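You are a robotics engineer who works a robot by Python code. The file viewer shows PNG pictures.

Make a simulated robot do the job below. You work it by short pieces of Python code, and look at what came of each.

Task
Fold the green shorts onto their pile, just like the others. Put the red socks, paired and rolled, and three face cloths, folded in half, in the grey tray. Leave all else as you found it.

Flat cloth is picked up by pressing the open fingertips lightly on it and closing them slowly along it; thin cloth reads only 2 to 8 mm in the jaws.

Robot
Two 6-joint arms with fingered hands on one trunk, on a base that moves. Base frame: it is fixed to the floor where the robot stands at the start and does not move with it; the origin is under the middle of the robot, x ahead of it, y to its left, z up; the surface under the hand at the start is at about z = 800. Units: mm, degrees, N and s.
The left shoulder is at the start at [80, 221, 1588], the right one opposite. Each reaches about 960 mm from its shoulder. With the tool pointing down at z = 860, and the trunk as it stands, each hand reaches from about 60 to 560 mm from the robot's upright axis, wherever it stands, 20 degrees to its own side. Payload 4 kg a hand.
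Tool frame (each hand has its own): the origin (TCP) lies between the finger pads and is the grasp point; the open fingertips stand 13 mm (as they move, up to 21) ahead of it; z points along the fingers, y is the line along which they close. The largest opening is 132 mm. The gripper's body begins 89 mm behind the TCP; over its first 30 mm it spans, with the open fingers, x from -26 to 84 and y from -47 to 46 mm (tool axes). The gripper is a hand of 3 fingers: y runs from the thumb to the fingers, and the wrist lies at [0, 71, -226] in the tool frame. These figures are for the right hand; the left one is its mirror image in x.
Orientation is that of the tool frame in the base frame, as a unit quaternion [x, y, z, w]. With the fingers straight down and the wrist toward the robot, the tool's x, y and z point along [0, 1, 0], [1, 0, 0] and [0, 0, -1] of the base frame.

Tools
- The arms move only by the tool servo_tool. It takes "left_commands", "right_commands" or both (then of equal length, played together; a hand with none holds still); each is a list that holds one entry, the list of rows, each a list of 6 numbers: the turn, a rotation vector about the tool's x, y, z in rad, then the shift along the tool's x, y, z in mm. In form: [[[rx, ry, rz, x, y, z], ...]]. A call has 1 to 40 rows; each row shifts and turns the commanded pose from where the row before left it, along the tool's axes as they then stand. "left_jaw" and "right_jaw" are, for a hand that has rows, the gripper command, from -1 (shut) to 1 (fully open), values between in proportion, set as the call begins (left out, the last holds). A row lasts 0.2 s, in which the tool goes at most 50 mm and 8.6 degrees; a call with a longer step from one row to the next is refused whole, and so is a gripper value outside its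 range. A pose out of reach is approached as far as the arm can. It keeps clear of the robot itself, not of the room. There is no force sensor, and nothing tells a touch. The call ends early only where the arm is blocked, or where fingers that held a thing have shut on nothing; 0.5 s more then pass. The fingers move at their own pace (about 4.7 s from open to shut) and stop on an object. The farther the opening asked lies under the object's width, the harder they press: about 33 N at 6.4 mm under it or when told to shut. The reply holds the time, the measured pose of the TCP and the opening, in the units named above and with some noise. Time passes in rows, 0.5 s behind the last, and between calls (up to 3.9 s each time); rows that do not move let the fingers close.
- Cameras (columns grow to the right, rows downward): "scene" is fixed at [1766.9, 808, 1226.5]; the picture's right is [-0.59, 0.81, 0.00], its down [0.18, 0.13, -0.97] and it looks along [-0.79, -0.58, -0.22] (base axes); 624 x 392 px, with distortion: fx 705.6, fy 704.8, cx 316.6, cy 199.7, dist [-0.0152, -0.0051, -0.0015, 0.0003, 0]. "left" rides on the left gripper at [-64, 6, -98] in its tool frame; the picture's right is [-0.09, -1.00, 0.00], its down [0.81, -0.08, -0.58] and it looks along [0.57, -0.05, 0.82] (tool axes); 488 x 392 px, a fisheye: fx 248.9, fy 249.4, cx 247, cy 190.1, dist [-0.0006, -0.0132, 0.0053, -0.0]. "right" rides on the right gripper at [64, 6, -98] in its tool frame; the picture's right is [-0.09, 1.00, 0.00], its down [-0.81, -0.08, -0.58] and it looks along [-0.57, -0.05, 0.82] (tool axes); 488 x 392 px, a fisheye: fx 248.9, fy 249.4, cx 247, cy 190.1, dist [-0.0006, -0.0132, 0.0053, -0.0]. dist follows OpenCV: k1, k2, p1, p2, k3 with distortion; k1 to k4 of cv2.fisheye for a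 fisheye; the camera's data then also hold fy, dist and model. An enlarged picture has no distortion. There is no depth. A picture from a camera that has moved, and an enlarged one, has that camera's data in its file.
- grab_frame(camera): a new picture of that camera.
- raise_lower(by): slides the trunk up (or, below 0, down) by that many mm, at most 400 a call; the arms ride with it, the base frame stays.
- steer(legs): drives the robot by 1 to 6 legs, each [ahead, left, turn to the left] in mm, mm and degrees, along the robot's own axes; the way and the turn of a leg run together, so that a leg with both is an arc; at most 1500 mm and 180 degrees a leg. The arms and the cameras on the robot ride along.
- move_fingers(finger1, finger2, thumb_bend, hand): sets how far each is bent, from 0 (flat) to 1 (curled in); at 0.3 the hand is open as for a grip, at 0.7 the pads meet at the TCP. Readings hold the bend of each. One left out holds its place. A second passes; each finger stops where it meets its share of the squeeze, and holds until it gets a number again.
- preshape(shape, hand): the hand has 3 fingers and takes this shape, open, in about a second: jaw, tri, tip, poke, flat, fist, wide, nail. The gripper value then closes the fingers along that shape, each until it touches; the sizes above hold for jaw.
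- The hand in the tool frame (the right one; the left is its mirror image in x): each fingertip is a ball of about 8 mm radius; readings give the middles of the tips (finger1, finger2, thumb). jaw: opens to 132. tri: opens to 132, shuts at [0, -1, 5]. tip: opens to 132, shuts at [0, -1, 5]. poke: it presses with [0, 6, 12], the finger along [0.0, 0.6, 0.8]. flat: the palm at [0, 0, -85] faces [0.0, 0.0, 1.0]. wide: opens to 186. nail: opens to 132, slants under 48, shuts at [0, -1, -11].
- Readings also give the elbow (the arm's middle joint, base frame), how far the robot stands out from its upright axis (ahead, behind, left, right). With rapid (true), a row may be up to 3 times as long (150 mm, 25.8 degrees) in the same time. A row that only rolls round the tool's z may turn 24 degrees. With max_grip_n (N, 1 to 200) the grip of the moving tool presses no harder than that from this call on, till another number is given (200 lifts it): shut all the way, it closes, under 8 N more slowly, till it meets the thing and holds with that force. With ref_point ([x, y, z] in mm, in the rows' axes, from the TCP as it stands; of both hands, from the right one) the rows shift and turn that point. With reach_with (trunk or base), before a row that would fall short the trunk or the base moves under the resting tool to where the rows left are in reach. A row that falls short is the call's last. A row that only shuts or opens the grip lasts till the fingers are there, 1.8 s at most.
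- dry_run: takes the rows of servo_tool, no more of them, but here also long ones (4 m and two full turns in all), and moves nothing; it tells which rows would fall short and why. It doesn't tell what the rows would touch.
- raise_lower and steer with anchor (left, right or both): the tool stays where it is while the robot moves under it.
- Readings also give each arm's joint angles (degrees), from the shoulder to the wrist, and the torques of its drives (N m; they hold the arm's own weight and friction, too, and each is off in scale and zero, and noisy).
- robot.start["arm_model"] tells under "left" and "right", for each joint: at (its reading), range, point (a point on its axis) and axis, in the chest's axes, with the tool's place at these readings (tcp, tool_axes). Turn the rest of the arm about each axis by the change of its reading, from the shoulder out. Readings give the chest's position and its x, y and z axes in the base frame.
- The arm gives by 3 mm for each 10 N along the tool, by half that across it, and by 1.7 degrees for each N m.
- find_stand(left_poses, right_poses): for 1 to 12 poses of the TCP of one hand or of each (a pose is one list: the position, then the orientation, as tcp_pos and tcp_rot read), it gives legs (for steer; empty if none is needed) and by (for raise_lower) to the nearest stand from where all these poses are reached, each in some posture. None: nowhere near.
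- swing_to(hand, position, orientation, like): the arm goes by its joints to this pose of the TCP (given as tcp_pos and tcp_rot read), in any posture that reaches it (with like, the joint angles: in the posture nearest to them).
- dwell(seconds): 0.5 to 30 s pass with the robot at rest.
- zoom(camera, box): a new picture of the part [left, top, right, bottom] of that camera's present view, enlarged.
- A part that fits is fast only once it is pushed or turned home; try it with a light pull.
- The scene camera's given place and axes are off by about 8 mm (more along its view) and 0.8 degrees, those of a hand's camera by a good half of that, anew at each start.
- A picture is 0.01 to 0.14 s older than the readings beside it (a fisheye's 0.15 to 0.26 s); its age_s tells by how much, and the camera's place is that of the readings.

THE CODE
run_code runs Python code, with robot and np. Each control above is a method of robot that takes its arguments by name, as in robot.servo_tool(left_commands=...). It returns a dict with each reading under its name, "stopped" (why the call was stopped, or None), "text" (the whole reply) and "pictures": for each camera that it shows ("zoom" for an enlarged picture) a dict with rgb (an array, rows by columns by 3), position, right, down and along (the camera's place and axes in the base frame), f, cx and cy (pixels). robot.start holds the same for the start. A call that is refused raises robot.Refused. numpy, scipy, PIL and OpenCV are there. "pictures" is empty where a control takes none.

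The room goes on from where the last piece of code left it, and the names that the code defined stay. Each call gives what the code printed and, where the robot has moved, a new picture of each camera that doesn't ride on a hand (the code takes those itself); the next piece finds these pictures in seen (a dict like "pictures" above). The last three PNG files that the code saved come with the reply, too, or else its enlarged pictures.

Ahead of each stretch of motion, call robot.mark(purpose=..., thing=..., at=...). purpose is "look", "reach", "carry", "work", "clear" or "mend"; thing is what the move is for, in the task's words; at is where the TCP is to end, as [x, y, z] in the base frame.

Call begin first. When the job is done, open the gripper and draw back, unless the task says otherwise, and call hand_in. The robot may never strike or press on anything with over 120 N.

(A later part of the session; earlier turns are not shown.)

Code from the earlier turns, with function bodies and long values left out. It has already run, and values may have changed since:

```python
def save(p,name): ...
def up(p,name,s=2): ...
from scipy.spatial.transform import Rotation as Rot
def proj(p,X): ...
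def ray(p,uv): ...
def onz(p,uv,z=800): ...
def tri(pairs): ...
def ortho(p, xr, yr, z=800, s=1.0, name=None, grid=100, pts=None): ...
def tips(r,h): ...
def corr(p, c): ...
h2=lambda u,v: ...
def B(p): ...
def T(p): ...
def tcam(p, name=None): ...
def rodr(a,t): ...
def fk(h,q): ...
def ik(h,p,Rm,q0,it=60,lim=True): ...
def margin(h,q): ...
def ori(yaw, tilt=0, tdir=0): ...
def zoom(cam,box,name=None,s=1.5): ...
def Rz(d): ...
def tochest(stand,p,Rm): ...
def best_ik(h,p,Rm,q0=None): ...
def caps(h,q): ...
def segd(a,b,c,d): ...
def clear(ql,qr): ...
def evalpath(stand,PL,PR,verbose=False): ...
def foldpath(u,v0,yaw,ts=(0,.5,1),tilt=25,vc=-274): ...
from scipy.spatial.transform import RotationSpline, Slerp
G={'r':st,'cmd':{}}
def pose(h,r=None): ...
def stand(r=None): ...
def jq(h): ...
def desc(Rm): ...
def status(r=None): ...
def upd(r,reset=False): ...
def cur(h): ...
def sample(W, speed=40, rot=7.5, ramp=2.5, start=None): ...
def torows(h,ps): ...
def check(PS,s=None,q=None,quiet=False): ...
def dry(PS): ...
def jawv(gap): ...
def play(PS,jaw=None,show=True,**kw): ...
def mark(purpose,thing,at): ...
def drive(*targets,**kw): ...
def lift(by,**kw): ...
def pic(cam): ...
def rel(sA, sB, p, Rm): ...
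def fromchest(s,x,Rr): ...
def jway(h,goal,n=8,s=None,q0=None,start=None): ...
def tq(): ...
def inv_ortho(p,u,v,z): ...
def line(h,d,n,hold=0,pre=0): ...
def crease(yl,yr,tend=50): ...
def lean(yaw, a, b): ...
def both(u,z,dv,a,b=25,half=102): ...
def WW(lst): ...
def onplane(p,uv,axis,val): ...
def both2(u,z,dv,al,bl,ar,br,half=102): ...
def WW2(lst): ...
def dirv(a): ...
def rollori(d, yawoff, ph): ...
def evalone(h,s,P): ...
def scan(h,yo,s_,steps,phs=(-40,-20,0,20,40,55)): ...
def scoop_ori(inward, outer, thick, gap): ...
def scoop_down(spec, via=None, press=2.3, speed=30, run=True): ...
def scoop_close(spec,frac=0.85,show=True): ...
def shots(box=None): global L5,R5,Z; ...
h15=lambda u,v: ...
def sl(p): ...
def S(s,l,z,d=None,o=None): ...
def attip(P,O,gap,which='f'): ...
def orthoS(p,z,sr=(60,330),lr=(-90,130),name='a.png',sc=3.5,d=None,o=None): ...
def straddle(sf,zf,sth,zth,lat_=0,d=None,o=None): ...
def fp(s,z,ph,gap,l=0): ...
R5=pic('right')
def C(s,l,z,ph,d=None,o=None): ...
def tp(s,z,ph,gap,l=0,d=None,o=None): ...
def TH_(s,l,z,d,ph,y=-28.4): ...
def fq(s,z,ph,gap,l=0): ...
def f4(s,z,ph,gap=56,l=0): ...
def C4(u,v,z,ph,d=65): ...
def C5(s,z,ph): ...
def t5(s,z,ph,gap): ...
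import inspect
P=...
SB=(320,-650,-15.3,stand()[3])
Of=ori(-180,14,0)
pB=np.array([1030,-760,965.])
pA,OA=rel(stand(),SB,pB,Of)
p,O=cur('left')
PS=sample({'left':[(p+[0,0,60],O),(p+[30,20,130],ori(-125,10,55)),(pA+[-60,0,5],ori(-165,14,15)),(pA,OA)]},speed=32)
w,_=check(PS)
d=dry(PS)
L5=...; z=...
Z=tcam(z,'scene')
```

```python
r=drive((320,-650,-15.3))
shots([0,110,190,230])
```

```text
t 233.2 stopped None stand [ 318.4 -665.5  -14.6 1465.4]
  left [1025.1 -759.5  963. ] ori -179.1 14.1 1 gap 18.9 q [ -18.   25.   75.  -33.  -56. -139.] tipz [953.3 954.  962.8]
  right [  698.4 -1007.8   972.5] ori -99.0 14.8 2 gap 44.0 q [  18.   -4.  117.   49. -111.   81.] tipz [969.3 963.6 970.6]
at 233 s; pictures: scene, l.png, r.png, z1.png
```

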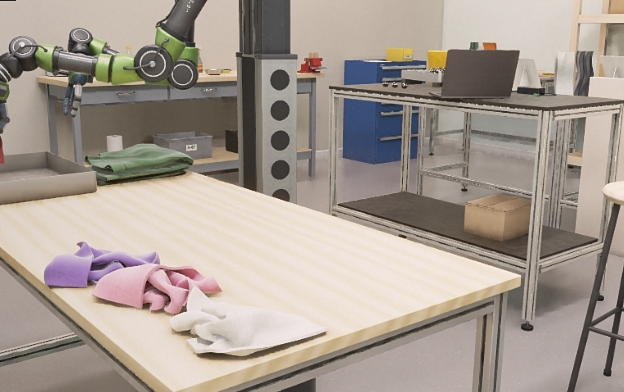

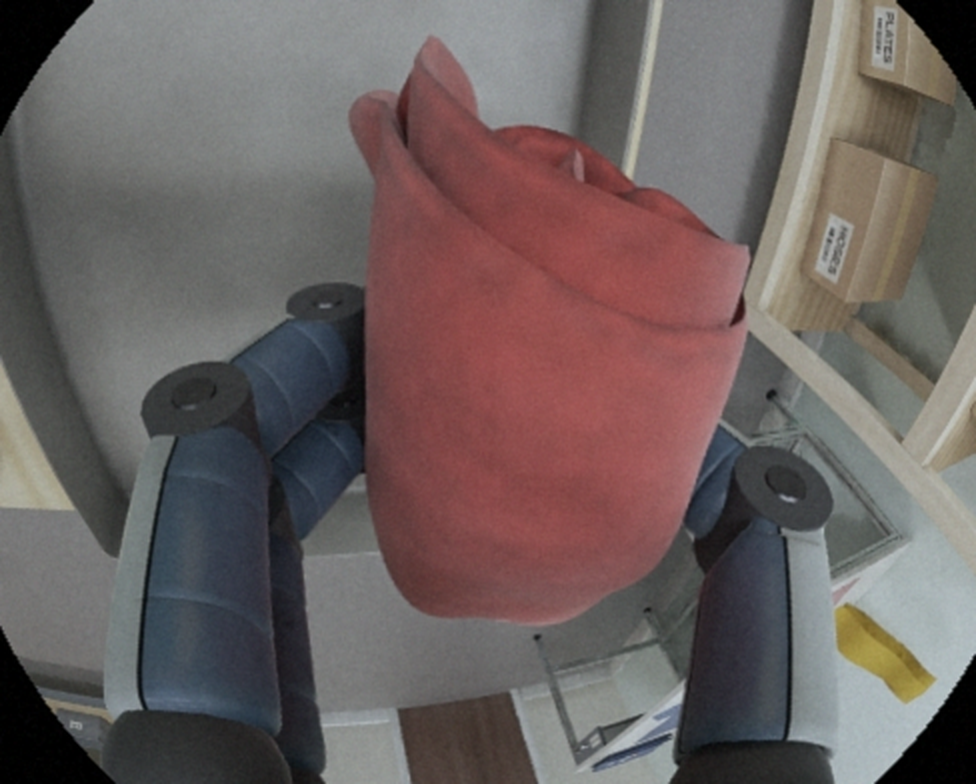

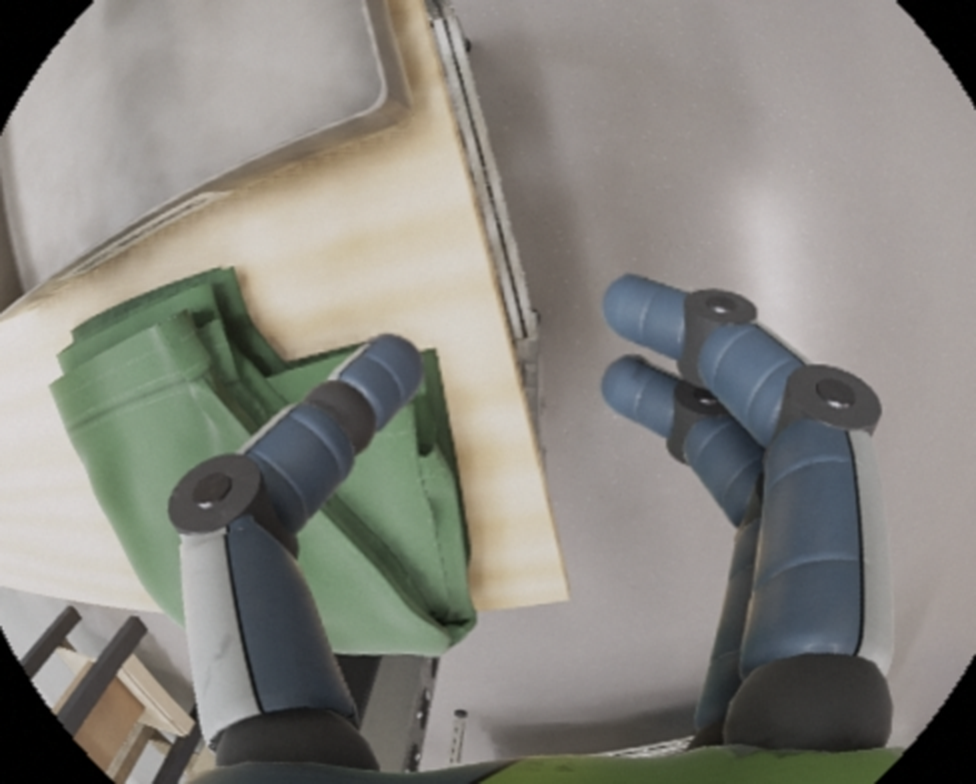

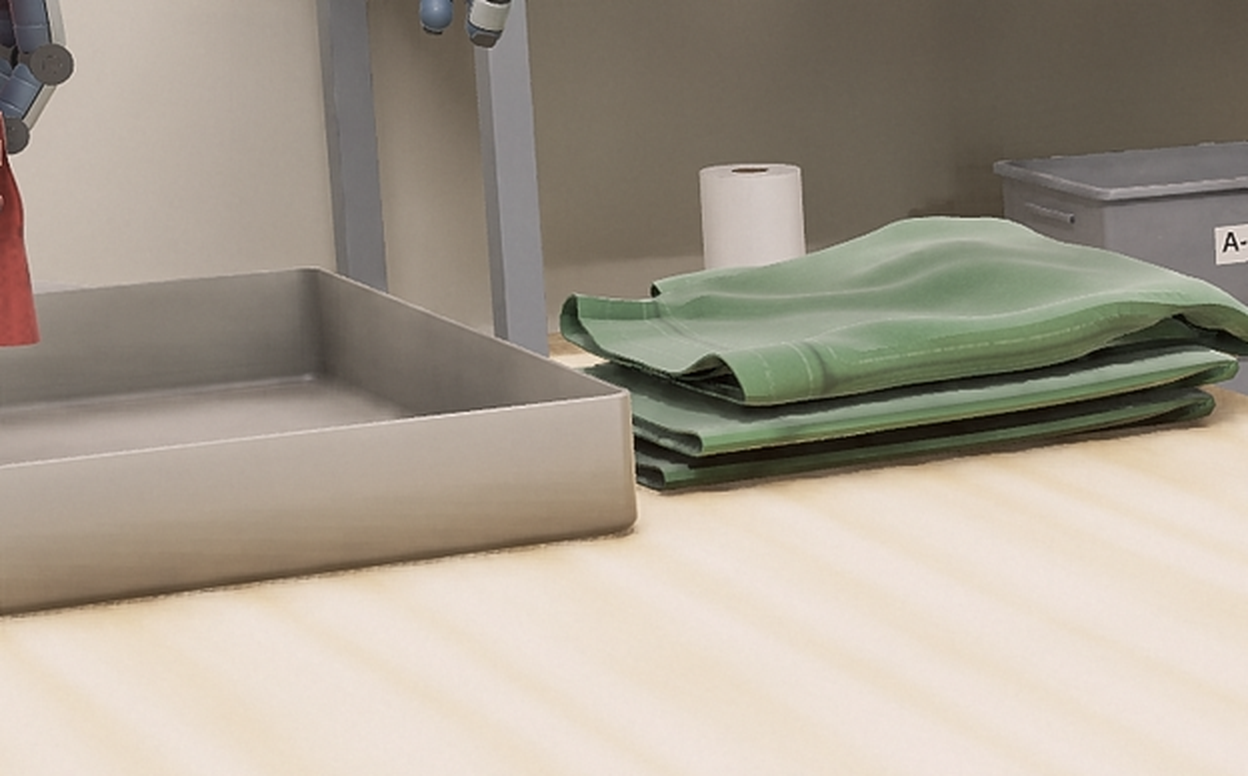

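```python
ortho(L5,(740,1180),(-1030,-520),860,1.6,'o.png',grid=50)
ortho(R5,(740,1180),(-1030,-520),860,1.6,'o2.png',grid=50)
```

```text
at 233 s; pictures: o.png, o2.png
```

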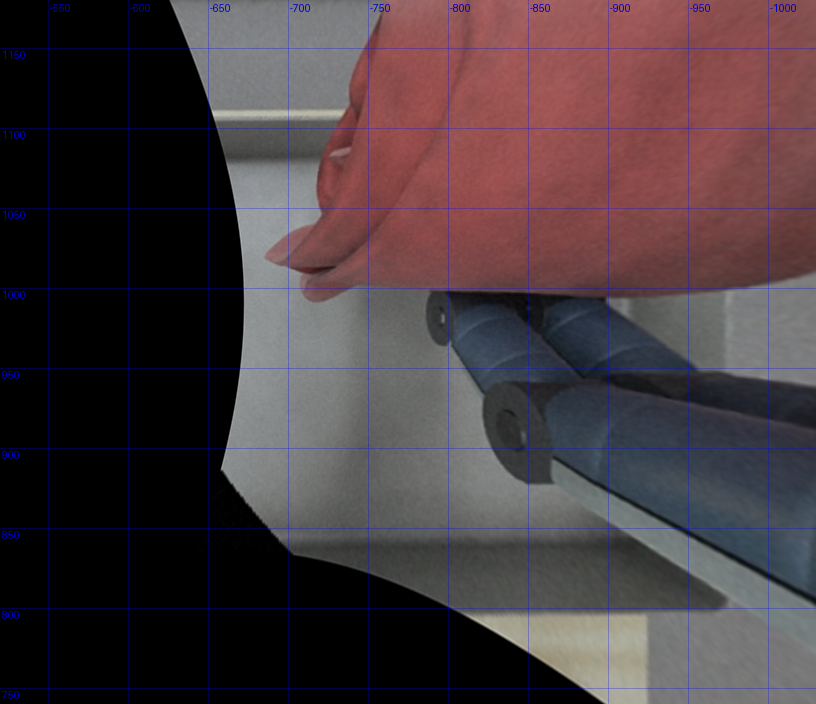

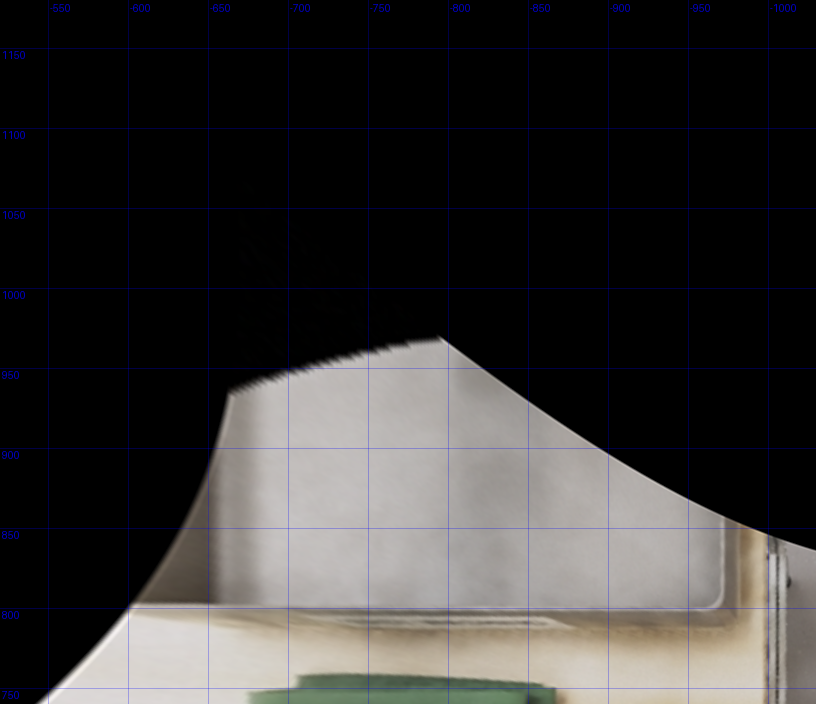

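```python
v0=-762
W=[(np.array([1066,v0,925.]),ori(-180,17,0)),(np.array([1076,v0,895.]),ori(-180,17,0)),(np.array([1058,v0,878.]),ori(-180,15,0)),(np.array([1040,v0,858.]),ori(-180,13,0)),(np.array([1026,v0,841.]),ori(-180,10,0)),(np.array([1017,v0,831.]),ori(-180,8,0))]
PS=sample({'left':W},speed=14)
w,_=check(PS); d=dry(PS)
if w['err']<3 and 'every row' in d['text']:
    r=play(PS); shots([0,110,120,200])
```

```text
check 16 rows {'err': 0.2, 'marg': 33.5, 'clear': 240.2, 'jump': 4.2, 'elbz': 1143.1} [] {'left': [-18.0, 31.0, 45.0, -38.0, -39.0, -126.0]}
dry: every row is in reach
left fingertips at the last pose, as now bent (base frame): [[766.0, -989.0, 824.0], [761.0, -1012.0, 824.0], [797.0, -1010.0, 830.0]]
t 236.7 stopped None stand [ 318.4 -665.6  -14.6 1465.4]
  left [1017.2 -763.4  831.4] ori -180.0 8.0 0 gap 18.9 q [ -18.   31.   46.  -38.  -40. -126.] tipz [823.5 824.1 829.2]
  right [  698.6 -1008.8   972.1] ori -99.0 14.8 2 gap 44.0 q [  18.   -4.  117.   49. -111.   81.] tipz [968.8 963.1 970.2]
at 237 s; pictures: scene, l.png, r.png, z1.png
```

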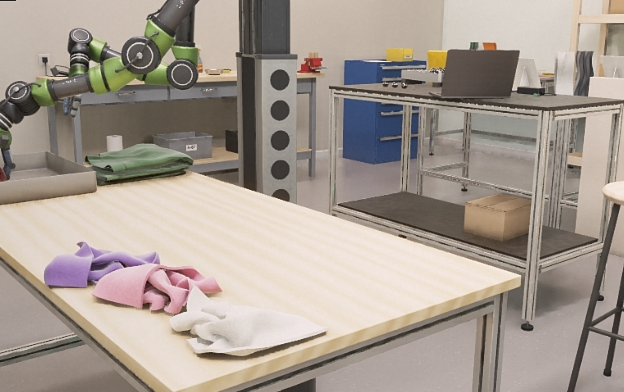

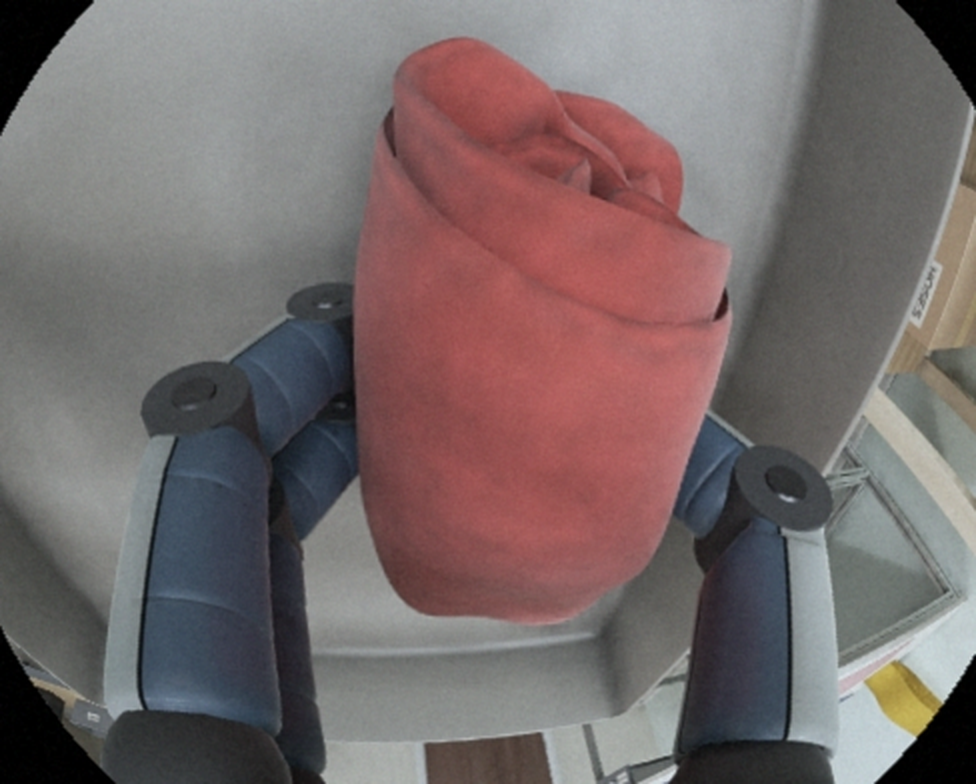

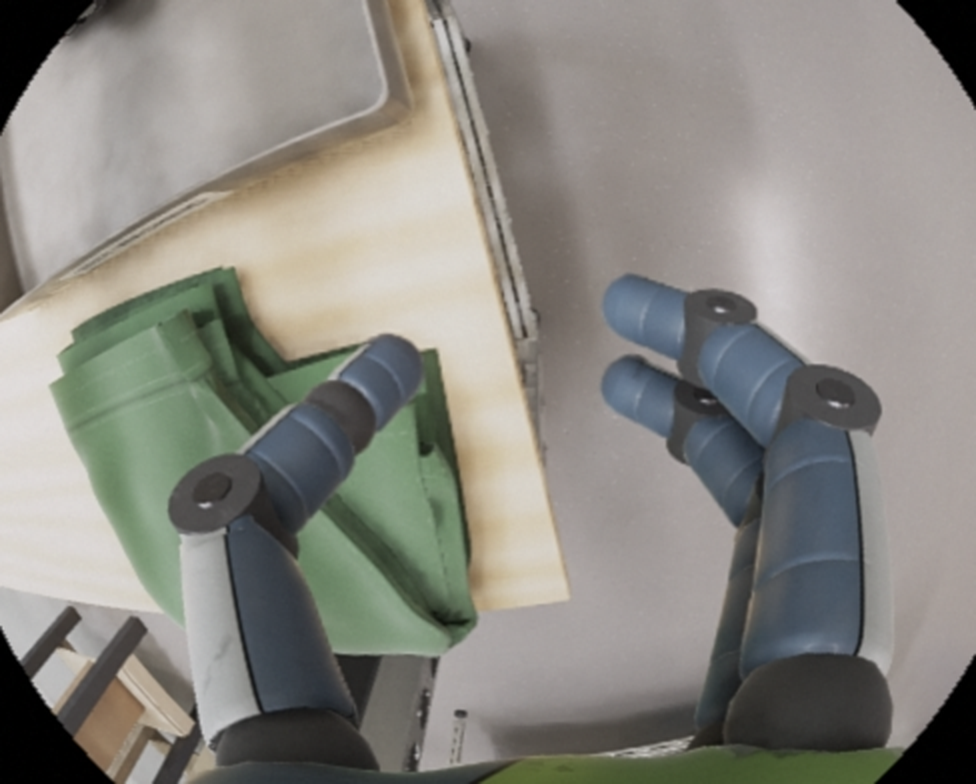

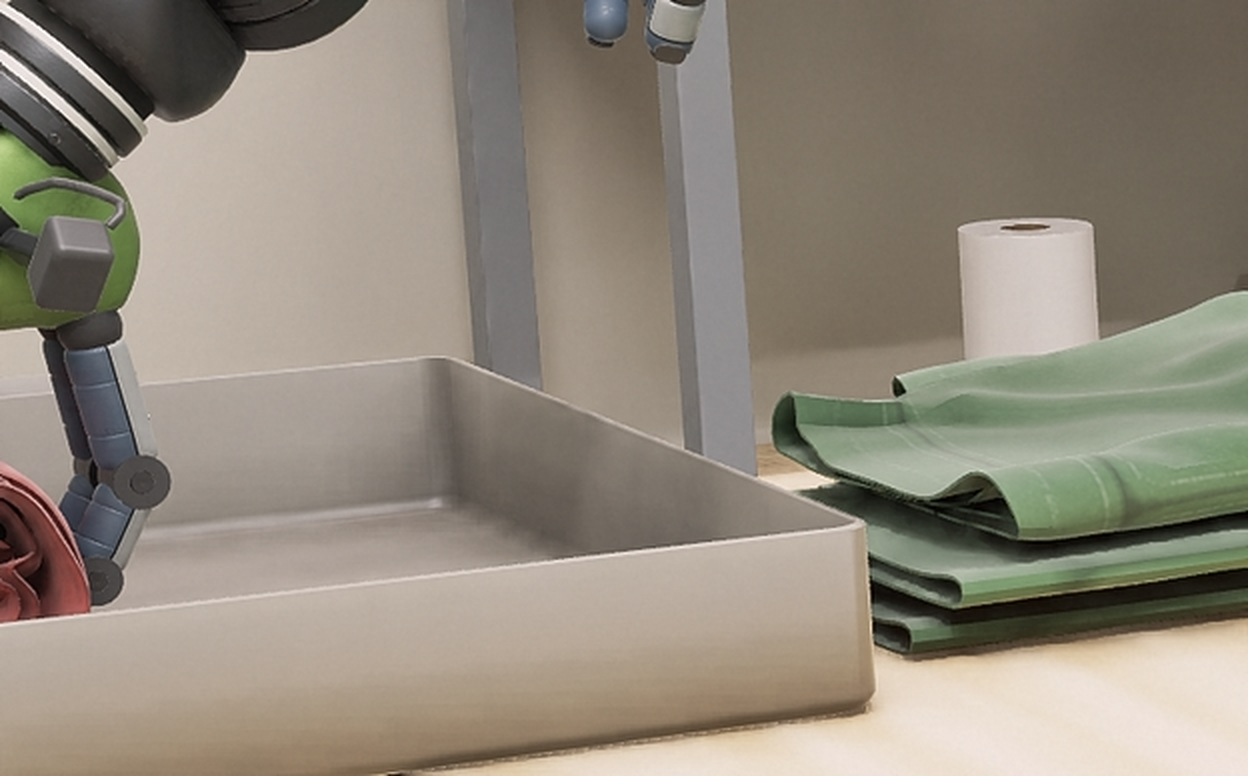

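```python
PS=sample({'left':[(np.array([1030,v0,828.]),ori(-180,4,0))]},speed=5)
w,_=check(PS); play(PS,show=False)
mark('clear','red socks',[1030,v0,950])
PS={'left':line('left',[6,0,3],10,2)}
r=play(PS,jaw={'left':82},max_grip_n=200)
L5=pic('left');up(L5,'l.png')
```

```text
check 6 rows {'err': 0.3, 'marg': 31.6, 'clear': 241.1, 'jump': 3.3, 'elbz': 1165.2} [] {'left': [-16.0, 38.0, 34.0, -36.0, -37.0, -127.0]}
t 242.2 stopped None stand [ 318.4 -665.6  -14.6 1465.4]
  left [1036.  -763.4  831. ] ori -180.0 4.3 -1 gap 82.1 q [ -16.   39.   32.  -36.  -37. -127.] tipz [822.6 821.4 830.8]
  right [  698.6 -1008.8   972.1] ori -99.0 14.8 2 gap 44.0 q [  18.   -4.  117.   49. -111.   81.] tipz [968.8 963.1 970.2]
at 242 s; pictures: scene, l.png
```

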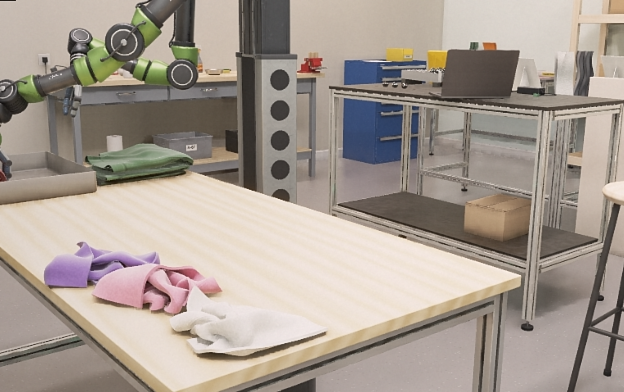

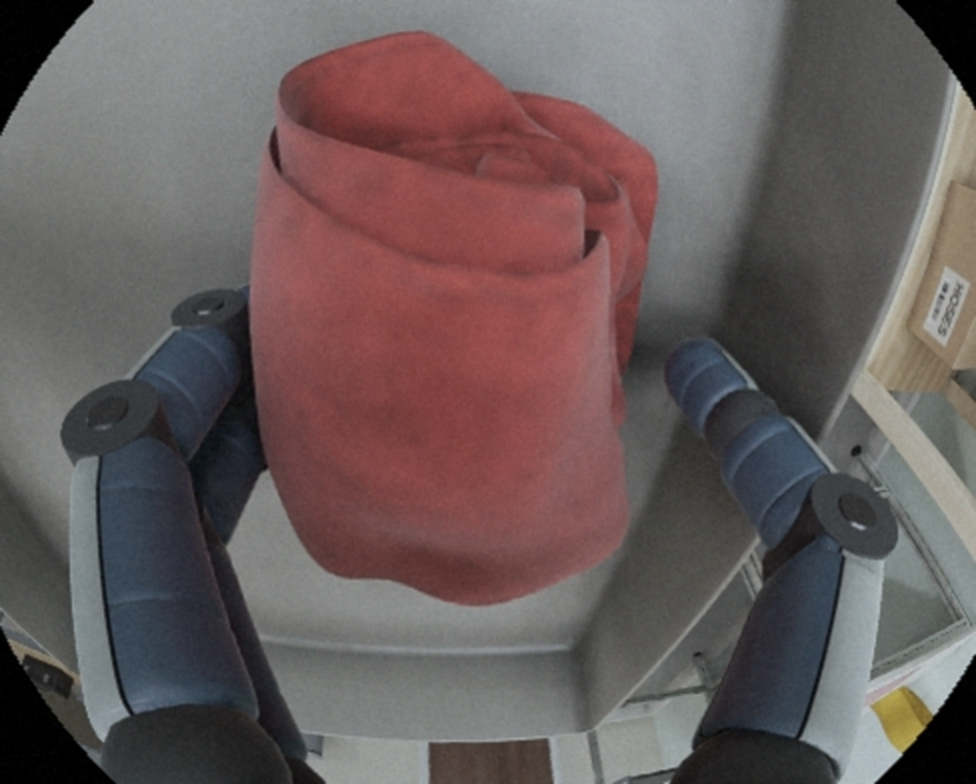

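```python
g=82
tp=tips(G['r'],'left'); print(np.round([T(x) for x in tp],1))
W=[attip([u,v0-1,z],ori(-180,a,0),g) for u,z,a in [(989,827,13),(994,837,20),(1007,849,22),(1023,855,22),(1033,856,22)]]
for p,O in W: print(np.round(p+O@[0,-g/2-8.5,4]))
mark('work','red socks',W[-1][0])
PS=sample({'left':W},speed=9,rot=4)
w,_=check(PS)
if w['err']<3:
    r=play(PS); L5=pic('left');up(L5,'l.png')
```

```text
[[ 987.9 -751.2  822.6]
 [ 989.1 -775.2  821.4]
 [1086.1 -763.5  830.8]]
[1085. -763.  850.]
[1086. -763.  872.]
[1098. -763.  887.]
[1114. -763.  893.]
[1124. -763.  894.]
check 12 rows {'err': 0.3, 'marg': 31.5, 'clear': 231.0, 'jump': 5.4, 'elbz': 1147.2} [] {'left': [-17.0, 32.0, 46.0, -56.0, -34.0, -113.0]}
t 245.0 stopped None stand [ 318.4 -665.6  -14.6 1465.4]
  left [1075.5 -764.   879.4] ori 179.8 22.0 0 gap 82.1 q [ -17.   32.   47.  -56.  -34. -114.] tipz [856.8 855.  894.5]
  right [  698.6 -1008.8   972.1] ori -99.0 14.8 2 gap 44.0 q [  18.   -4.  117.   49. -111.   81.] tipz [968.8 963.1 970.2]
at 245 s; pictures: scene, l.png
```

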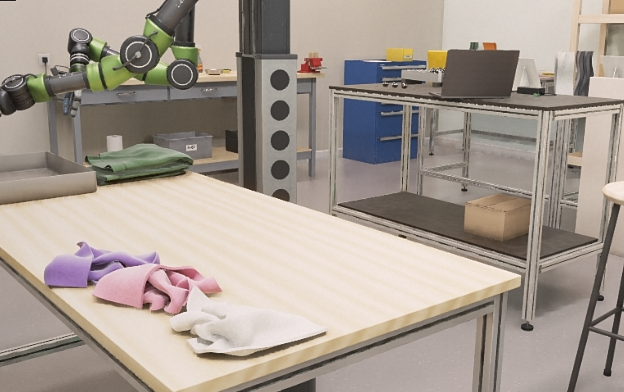

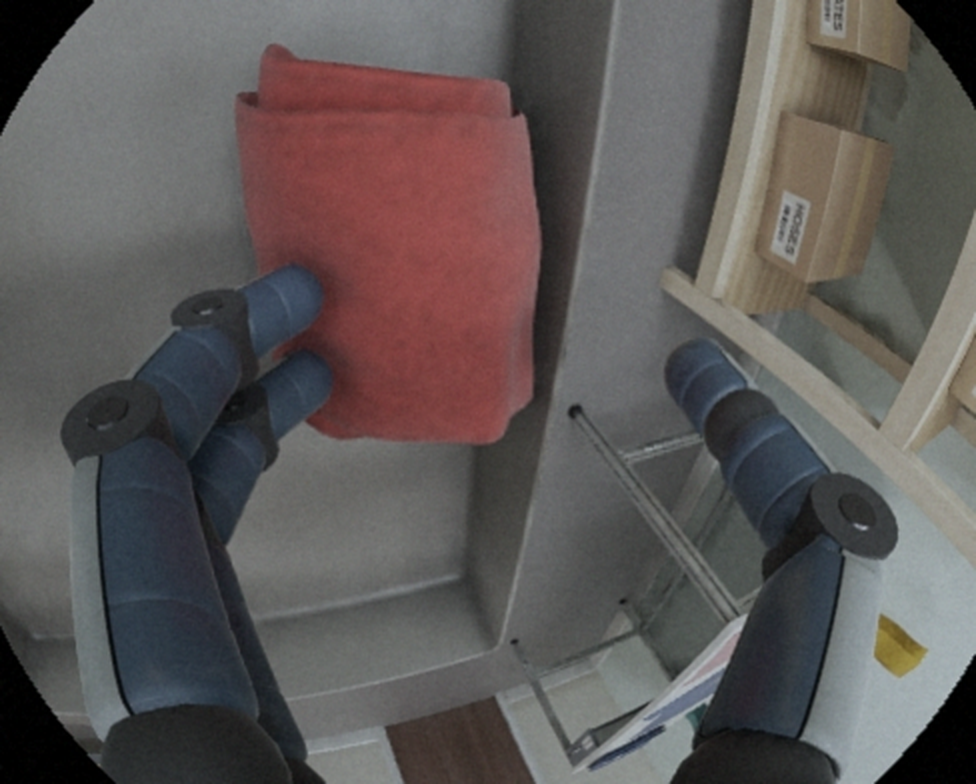

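```python
Zp=tcam(zoom('scene',[35,225,175,305],'z1.png',2),'scene')
Zk=tcam(zoom('scene',[85,250,235,335],'z2.png',2),'scene')
Zw=tcam(zoom('scene',[160,275,335,370],'z3.png',2),'scene')
print(Zp['rgb'].shape,Zk['rgb'].shape,Zw['rgb'].shape, Zp['position'])
```

```text
(388, 624, 3) (388, 624, 3) (388, 624, 3) [1488.4724673  1240.354225   1222.14323177]
at 245 s; pictures: z1.png, z2.png, z3.png
```

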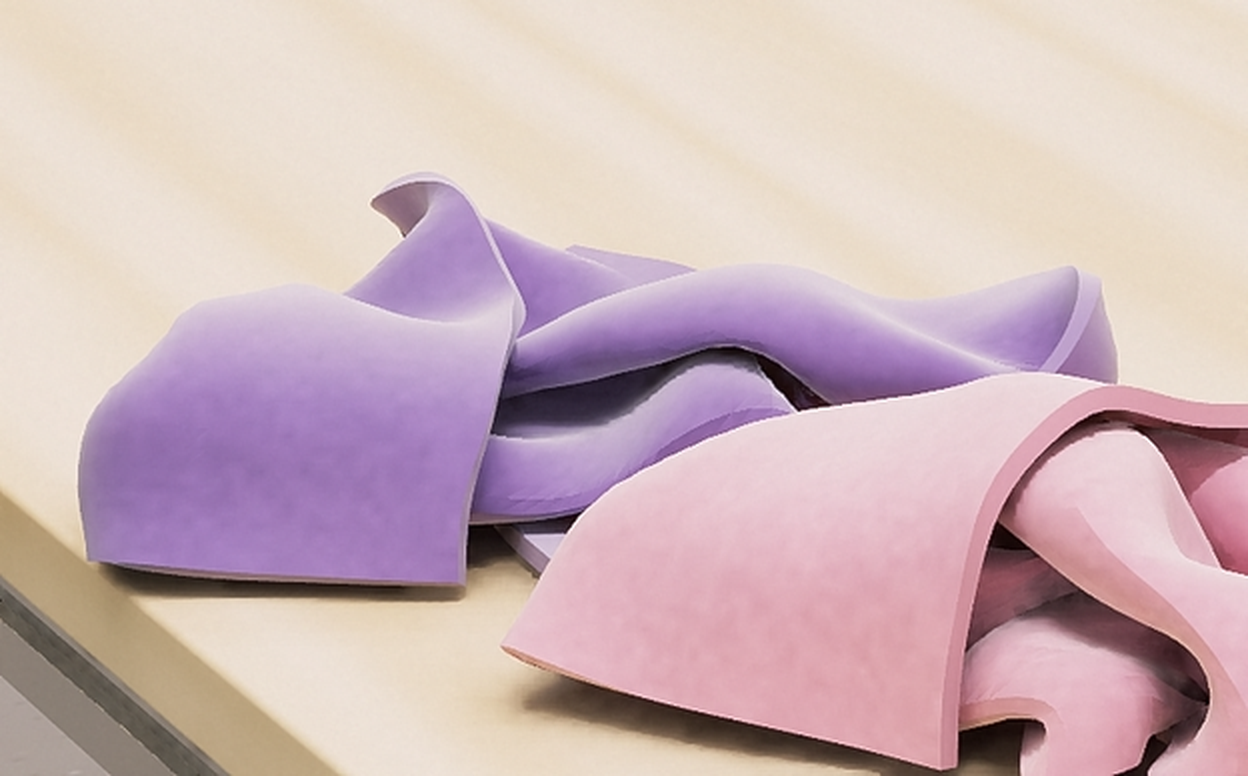

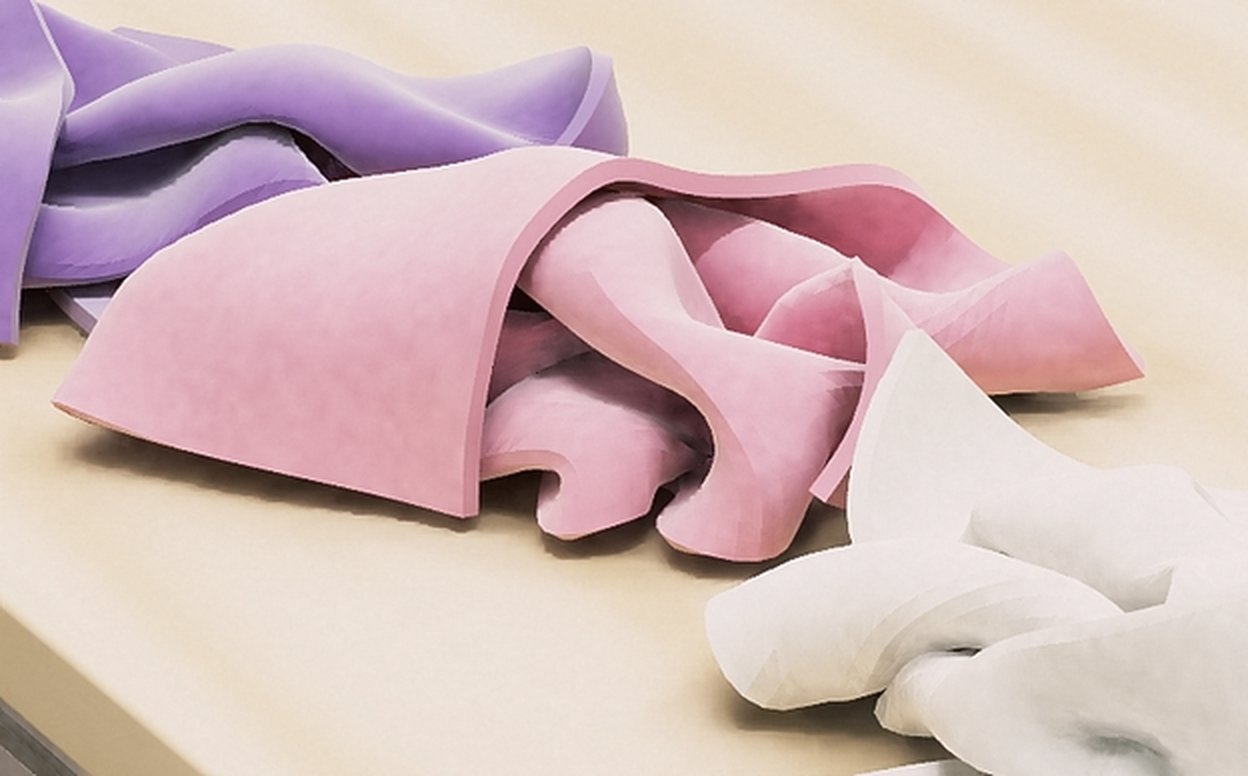

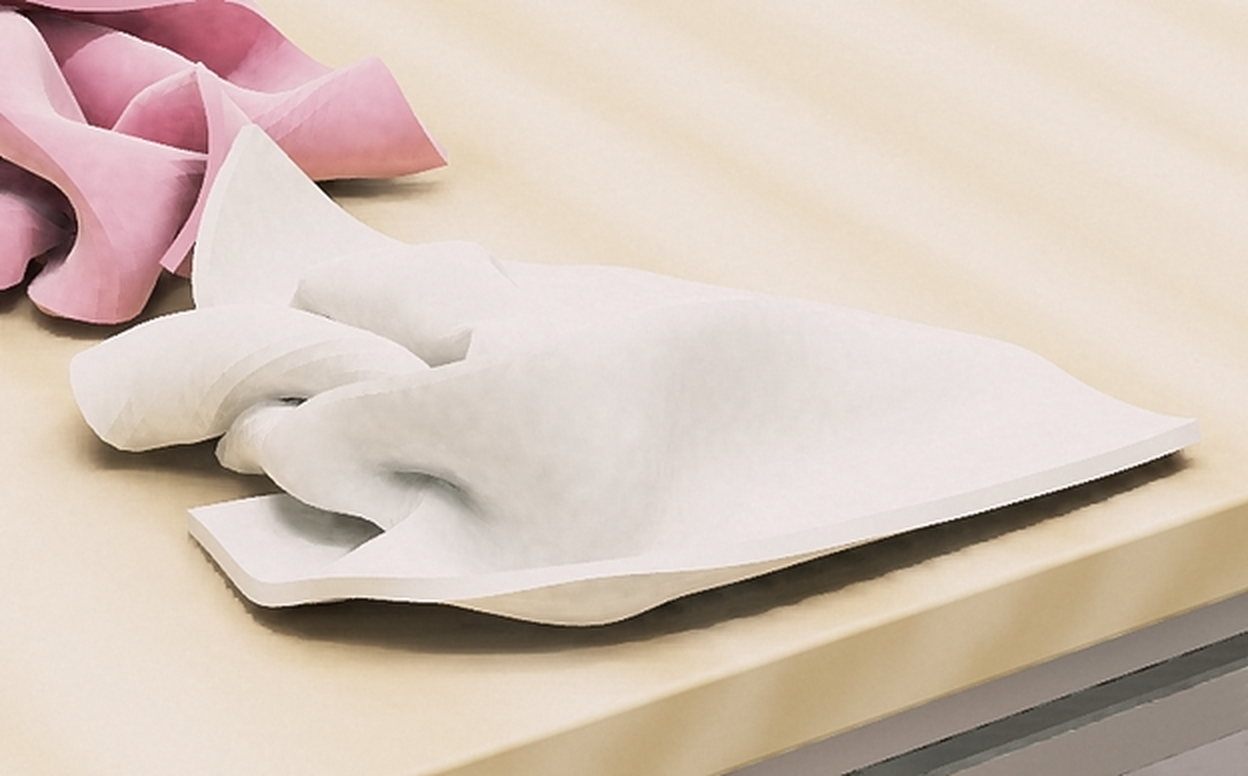

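```python
for nm,Zx,pts in [('purple',Zp,[(463,584),(570,250),(535,575),(90,562)]),('pink',Zk,[(470,517),(1142,378),(820,495),(52,405)]),('white',Zw,[(1195,432),(190,520),(262,592)])]:
    print(nm,onz(Zx,[(a/2,b/2) for a,b in pts],808))
for zc in (1465,1400,1340,1280):
    row=[]
    for ln in (0,15,30,45):
        best=0
        for a in range(560,920,20):
            e=evalone('right',(0,0,0,zc),[(np.array([a,-140,815.]),ori(-90,ln,0))])
            if e and e[0]>8: best=a
        hi=0
        for zz in range(900,1400,20):
            e=evalone('right',(0,0,0,zc),[(np.array([600,-140,zz]),ori(-90,ln,0))])
            if e and e[0]>5: hi=zz
        row.append((ln,best,hi))
    print(zc,row)
```

```text
purple [[1097.2  137.   808. ]
 [1001.   -53.4  808. ]
 [1084.6  140.3  808. ]
 [1148.8   83.6  808. ]]
pink [[1064.2  276.6  808. ]
 [ 926.9  288.6  808. ]
 [1007.2  305.8  808. ]
 [1104.2  174.5  808. ]]
white [[ 884.1  510.   808. ]
 [1066.   425.2  808. ]
 [1070.5  461.7  808. ]]
1465 [(0, 660, 1020), (15, 700, 1100), (30, 740, 1200), (45, 760, 1300)]
1400 [(0, 700, 960), (15, 740, 1040), (30, 780, 1140), (45, 820, 1240)]
1340 [(0, 720, 900), (15, 780, 980), (30, 820, 1080), (45, 860, 1180)]
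1280 [(0, 760, 0), (15, 800, 920), (30, 860, 1020), (45, 880, 1120)]
at 245 s; pictures: none, as the robot has not moved
```

```python
def atstand(a,l,z,yaw,ln,s=None):
    s=s or stand(); M=Rz(s[2]); return (M@np.array([a,l,0.])+[s[0],s[1],z], M@ori(yaw,ln,0))
gl=atstand(660,130,1030,90,28); gr=atstand(660,-130,1030,-90,28)
p,O=cur('left'); a0=(p+[-15,0,45],O); a1=(p+[-50,20,110],O)
wl=[a0,a1]+jway('left',gl,n=10,start=a1)
pr,Or=cur('right'); wr=[(pr+(gr[0]-pr)*t,Slerp([0,1],Rot.from_matrix([Or,gr[1]]))(t).as_matrix()) for t in np.linspace(0,1,len(wl)+1)[1:]]
for (a,b) in wl: print(a.round(), (b@[0,0,1]).round(2), (b@[0,1,0]).round(2))
PS=sample({'left':wl,'right':wr},speed=45,rot=8.2)
w,_=check(PS); d=dry(PS); print(len(PS['left']))
```

```text
[1062. -763.  924.] [ 0.37  0.   -0.93] [-0.93 -0.   -0.37]
[1027. -743.  989.] [ 0.37  0.   -0.93] [-0.93 -0.   -0.37]
[1018. -780.  991.] [ 0.32 -0.33 -0.89] [-0.92 -0.35 -0.2 ]
[1020. -809. 1011.] [ 0.34 -0.59 -0.73] [-0.8  -0.59  0.1 ]
[1031. -823. 1041.] [ 0.44 -0.74 -0.52] [-0.59 -0.67  0.45]
[1048. -819. 1069.] [ 0.58 -0.75 -0.32] [-0.31 -0.57  0.76]
[1065. -800. 1088.] [ 0.74 -0.64 -0.2 ] [-0.02 -0.32  0.95]
[1076. -773. 1092.] [ 0.86 -0.48 -0.2 ] [0.24 0.01 0.97]
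[1076. -744. 1083.] [ 0.9  -0.3  -0.31] [0.41 0.36 0.84]
[1062. -721. 1064.] [ 0.85 -0.16 -0.5 ] [0.47 0.66 0.58]
[1032. -708. 1043.] [ 0.7  -0.1  -0.71] [0.41 0.87 0.28]
[ 990. -706. 1030.] [ 0.45 -0.12 -0.88] [0.25 0.97 0.  ]
check 39 rows {'err': 0.3, 'marg': 4.4, 'clear': 160.0, 'jump': 12.9, 'elbz': 1089.3} [] {'left': [-3.0, 17.0, 97.0, 39.0, -86.0, 90.0], 'right': [-2.0, 17.0, 97.0, 39.0, -86.0, 90.0]}
dry: every row is in reach
left fingertips at the last pose, as now bent (base frame): [[803.0, -907.0, 1031.0], [786.0, -897.0, 1019.0], [745.0, -988.0, 1027.0]]
right fingertips at the last pose, as now bent (base frame): [[635.0, -1200.0, 1032.0], [616.0, -1189.0, 1021.0], [655.0, -1142.0, 1027.0]]
39
at 245 s; pictures: scene
```

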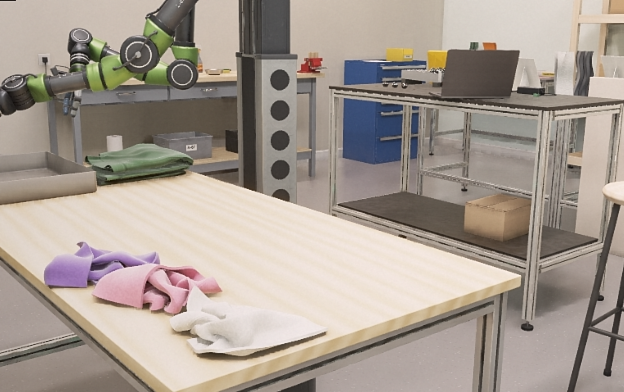

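```python
for zc in (1465,1400,1340):
    row=[]
    for ln in (0,15,30,45):
        best=0
        for a in range(560,920,20):
            e=evalone('left',(0,0,0,zc),[(np.array([a,125,815.]),ori(-90,ln,0))])
            if e and e[0]>8: best=a
        hi=0
        for zz in range(900,1400,20):
            e=evalone('left',(0,0,0,zc),[(np.array([600,125,zz]),ori(-90,ln,0))])
            if e and e[0]>5: hi=zz
        row.append((ln,best,hi))
    print(zc,row)
for yl in (-90,90):
  for sep in (250,200,160,130,100):
    PL=[(np.array([680,sep/2,830.]),ori(yl,20,0))];PR=[(np.array([680,-sep/2,830.]),ori(-90,20,0))]
    print(yl,sep,evalpath((0,0,0,1400),PL,PR))
```

```text
1465 [(0, 620, 940), (15, 680, 1000), (30, 720, 1100), (45, 740, 1240)]
1400 [(0, 680, 0), (15, 720, 940), (30, 760, 1040), (45, 780, 1160)]
1340 [(0, 700, 0), (15, 760, 0), (30, 800, 980), (45, 820, 1100)]
-90 250 [  28.8  103.6    0.1 1069.9]
-90 200 [  27.9   61.7    0.  1070.9]
-90 160 [  27.3   29.     0.  1072.2]
-90 130 [  26.9    4.4    0.  1073.5]
-90 100 [  26.7  -20.1    0.1 1075.1]
90 250 [  40.7  150.     0.  1069.7]
90 200 [  42.6  100.     0.  1070.7]
90 160 [  44.1   60.     0.  1072.1]
90 130 [  45.3   30.     0.  1073.5]
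90 100 [  46.5    0.     0.1 1075.1]
at 245 s; pictures: none, as the robot has not moved
```

```python
mark('clear','red socks',gl[0])
r=play(PS); shots()
ortho(L5,(740,1180),(-1030,-520),830,1.6,'o.png',grid=50)
```

```text
t 254.1 stopped None stand [ 318.4 -665.6  -14.6 1465.4]
  left [ 990.3 -706.4 1030. ] ori 75.4 28.0 -14 gap 82.1 q [ -3.  18.  98.  39. -86.  90.] tipz [1031.5 1018.8 1026.5]
  right [ 924.8 -957.4 1030. ] ori -104.8 27.8 -15 gap 44.0 q [ -2.  18.  98.  39. -86.  90.] tipz [1031.2 1020.3 1027.1]
at 254 s; pictures: scene, l.png, r.png, o.png
```

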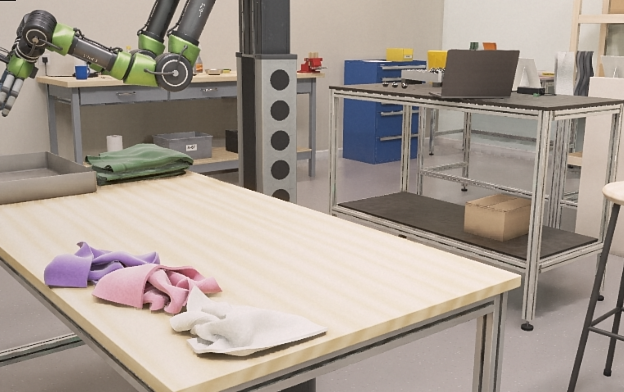

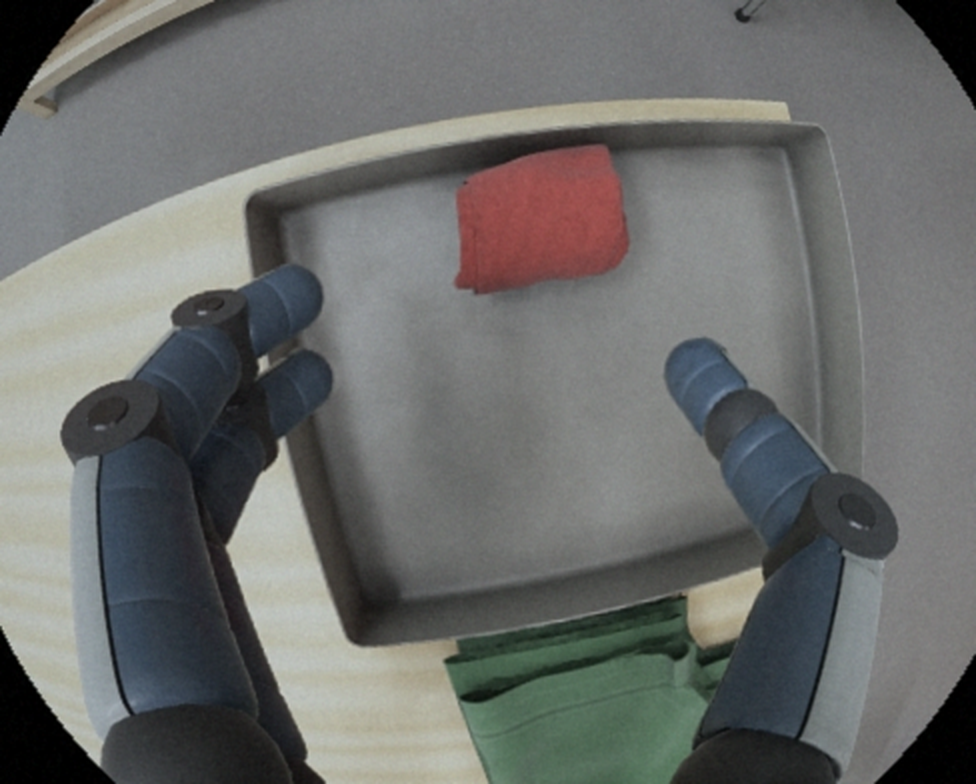

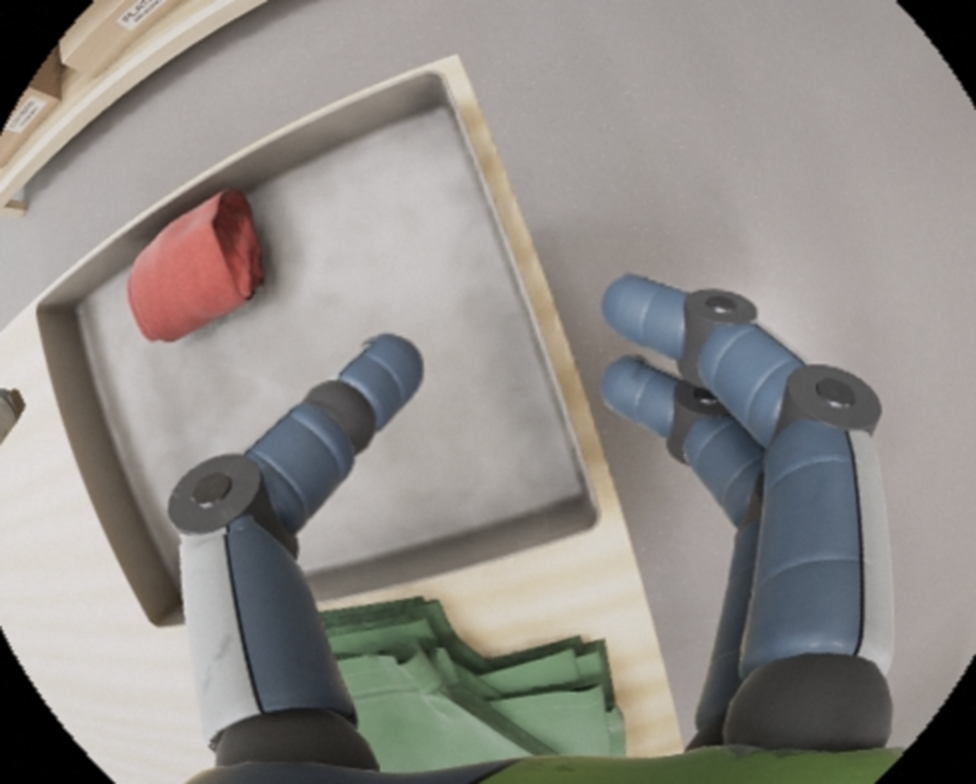

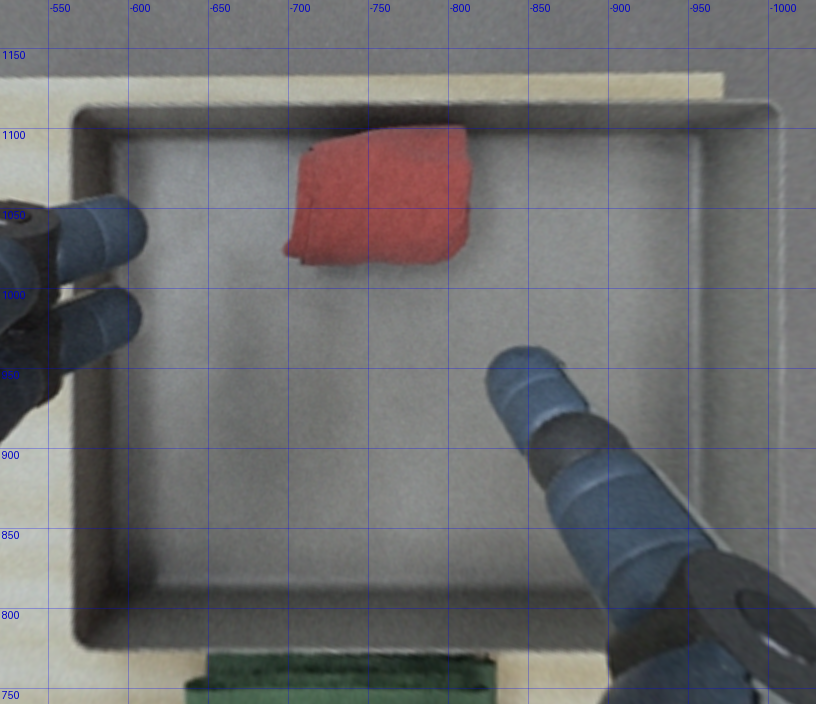

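```python
mark('reach','face cloths',[985,-85,1030])
r=drive((325,45,0))
shots()
ortho(L5,(880,1180),(-120,380),825,2.2,'o.png',grid=50)
ortho(R5,(880,1180),(-120,380),825,2.2,'o2.png',grid=50)
Lp,Rp=L5,R5
```

```text
t 258.2 stopped None stand [ 320.    44.    -0.4 1465.4]
  left [ 987.7  168.7 1030.1] ori 89.4 28.0 0 gap 82.1 q [ -3.  18.  98.  39. -86.  90.] tipz [1031.6 1018.9 1026.6]
  right [ 985.5  -90.1 1029.8] ori -90.7 27.8 -1 gap 44.0 q [ -2.  18.  98.  39. -86.  90.] tipz [1031.  1020.1 1026.9]
at 258 s; pictures: scene, r.png, o.png, o2.png
```

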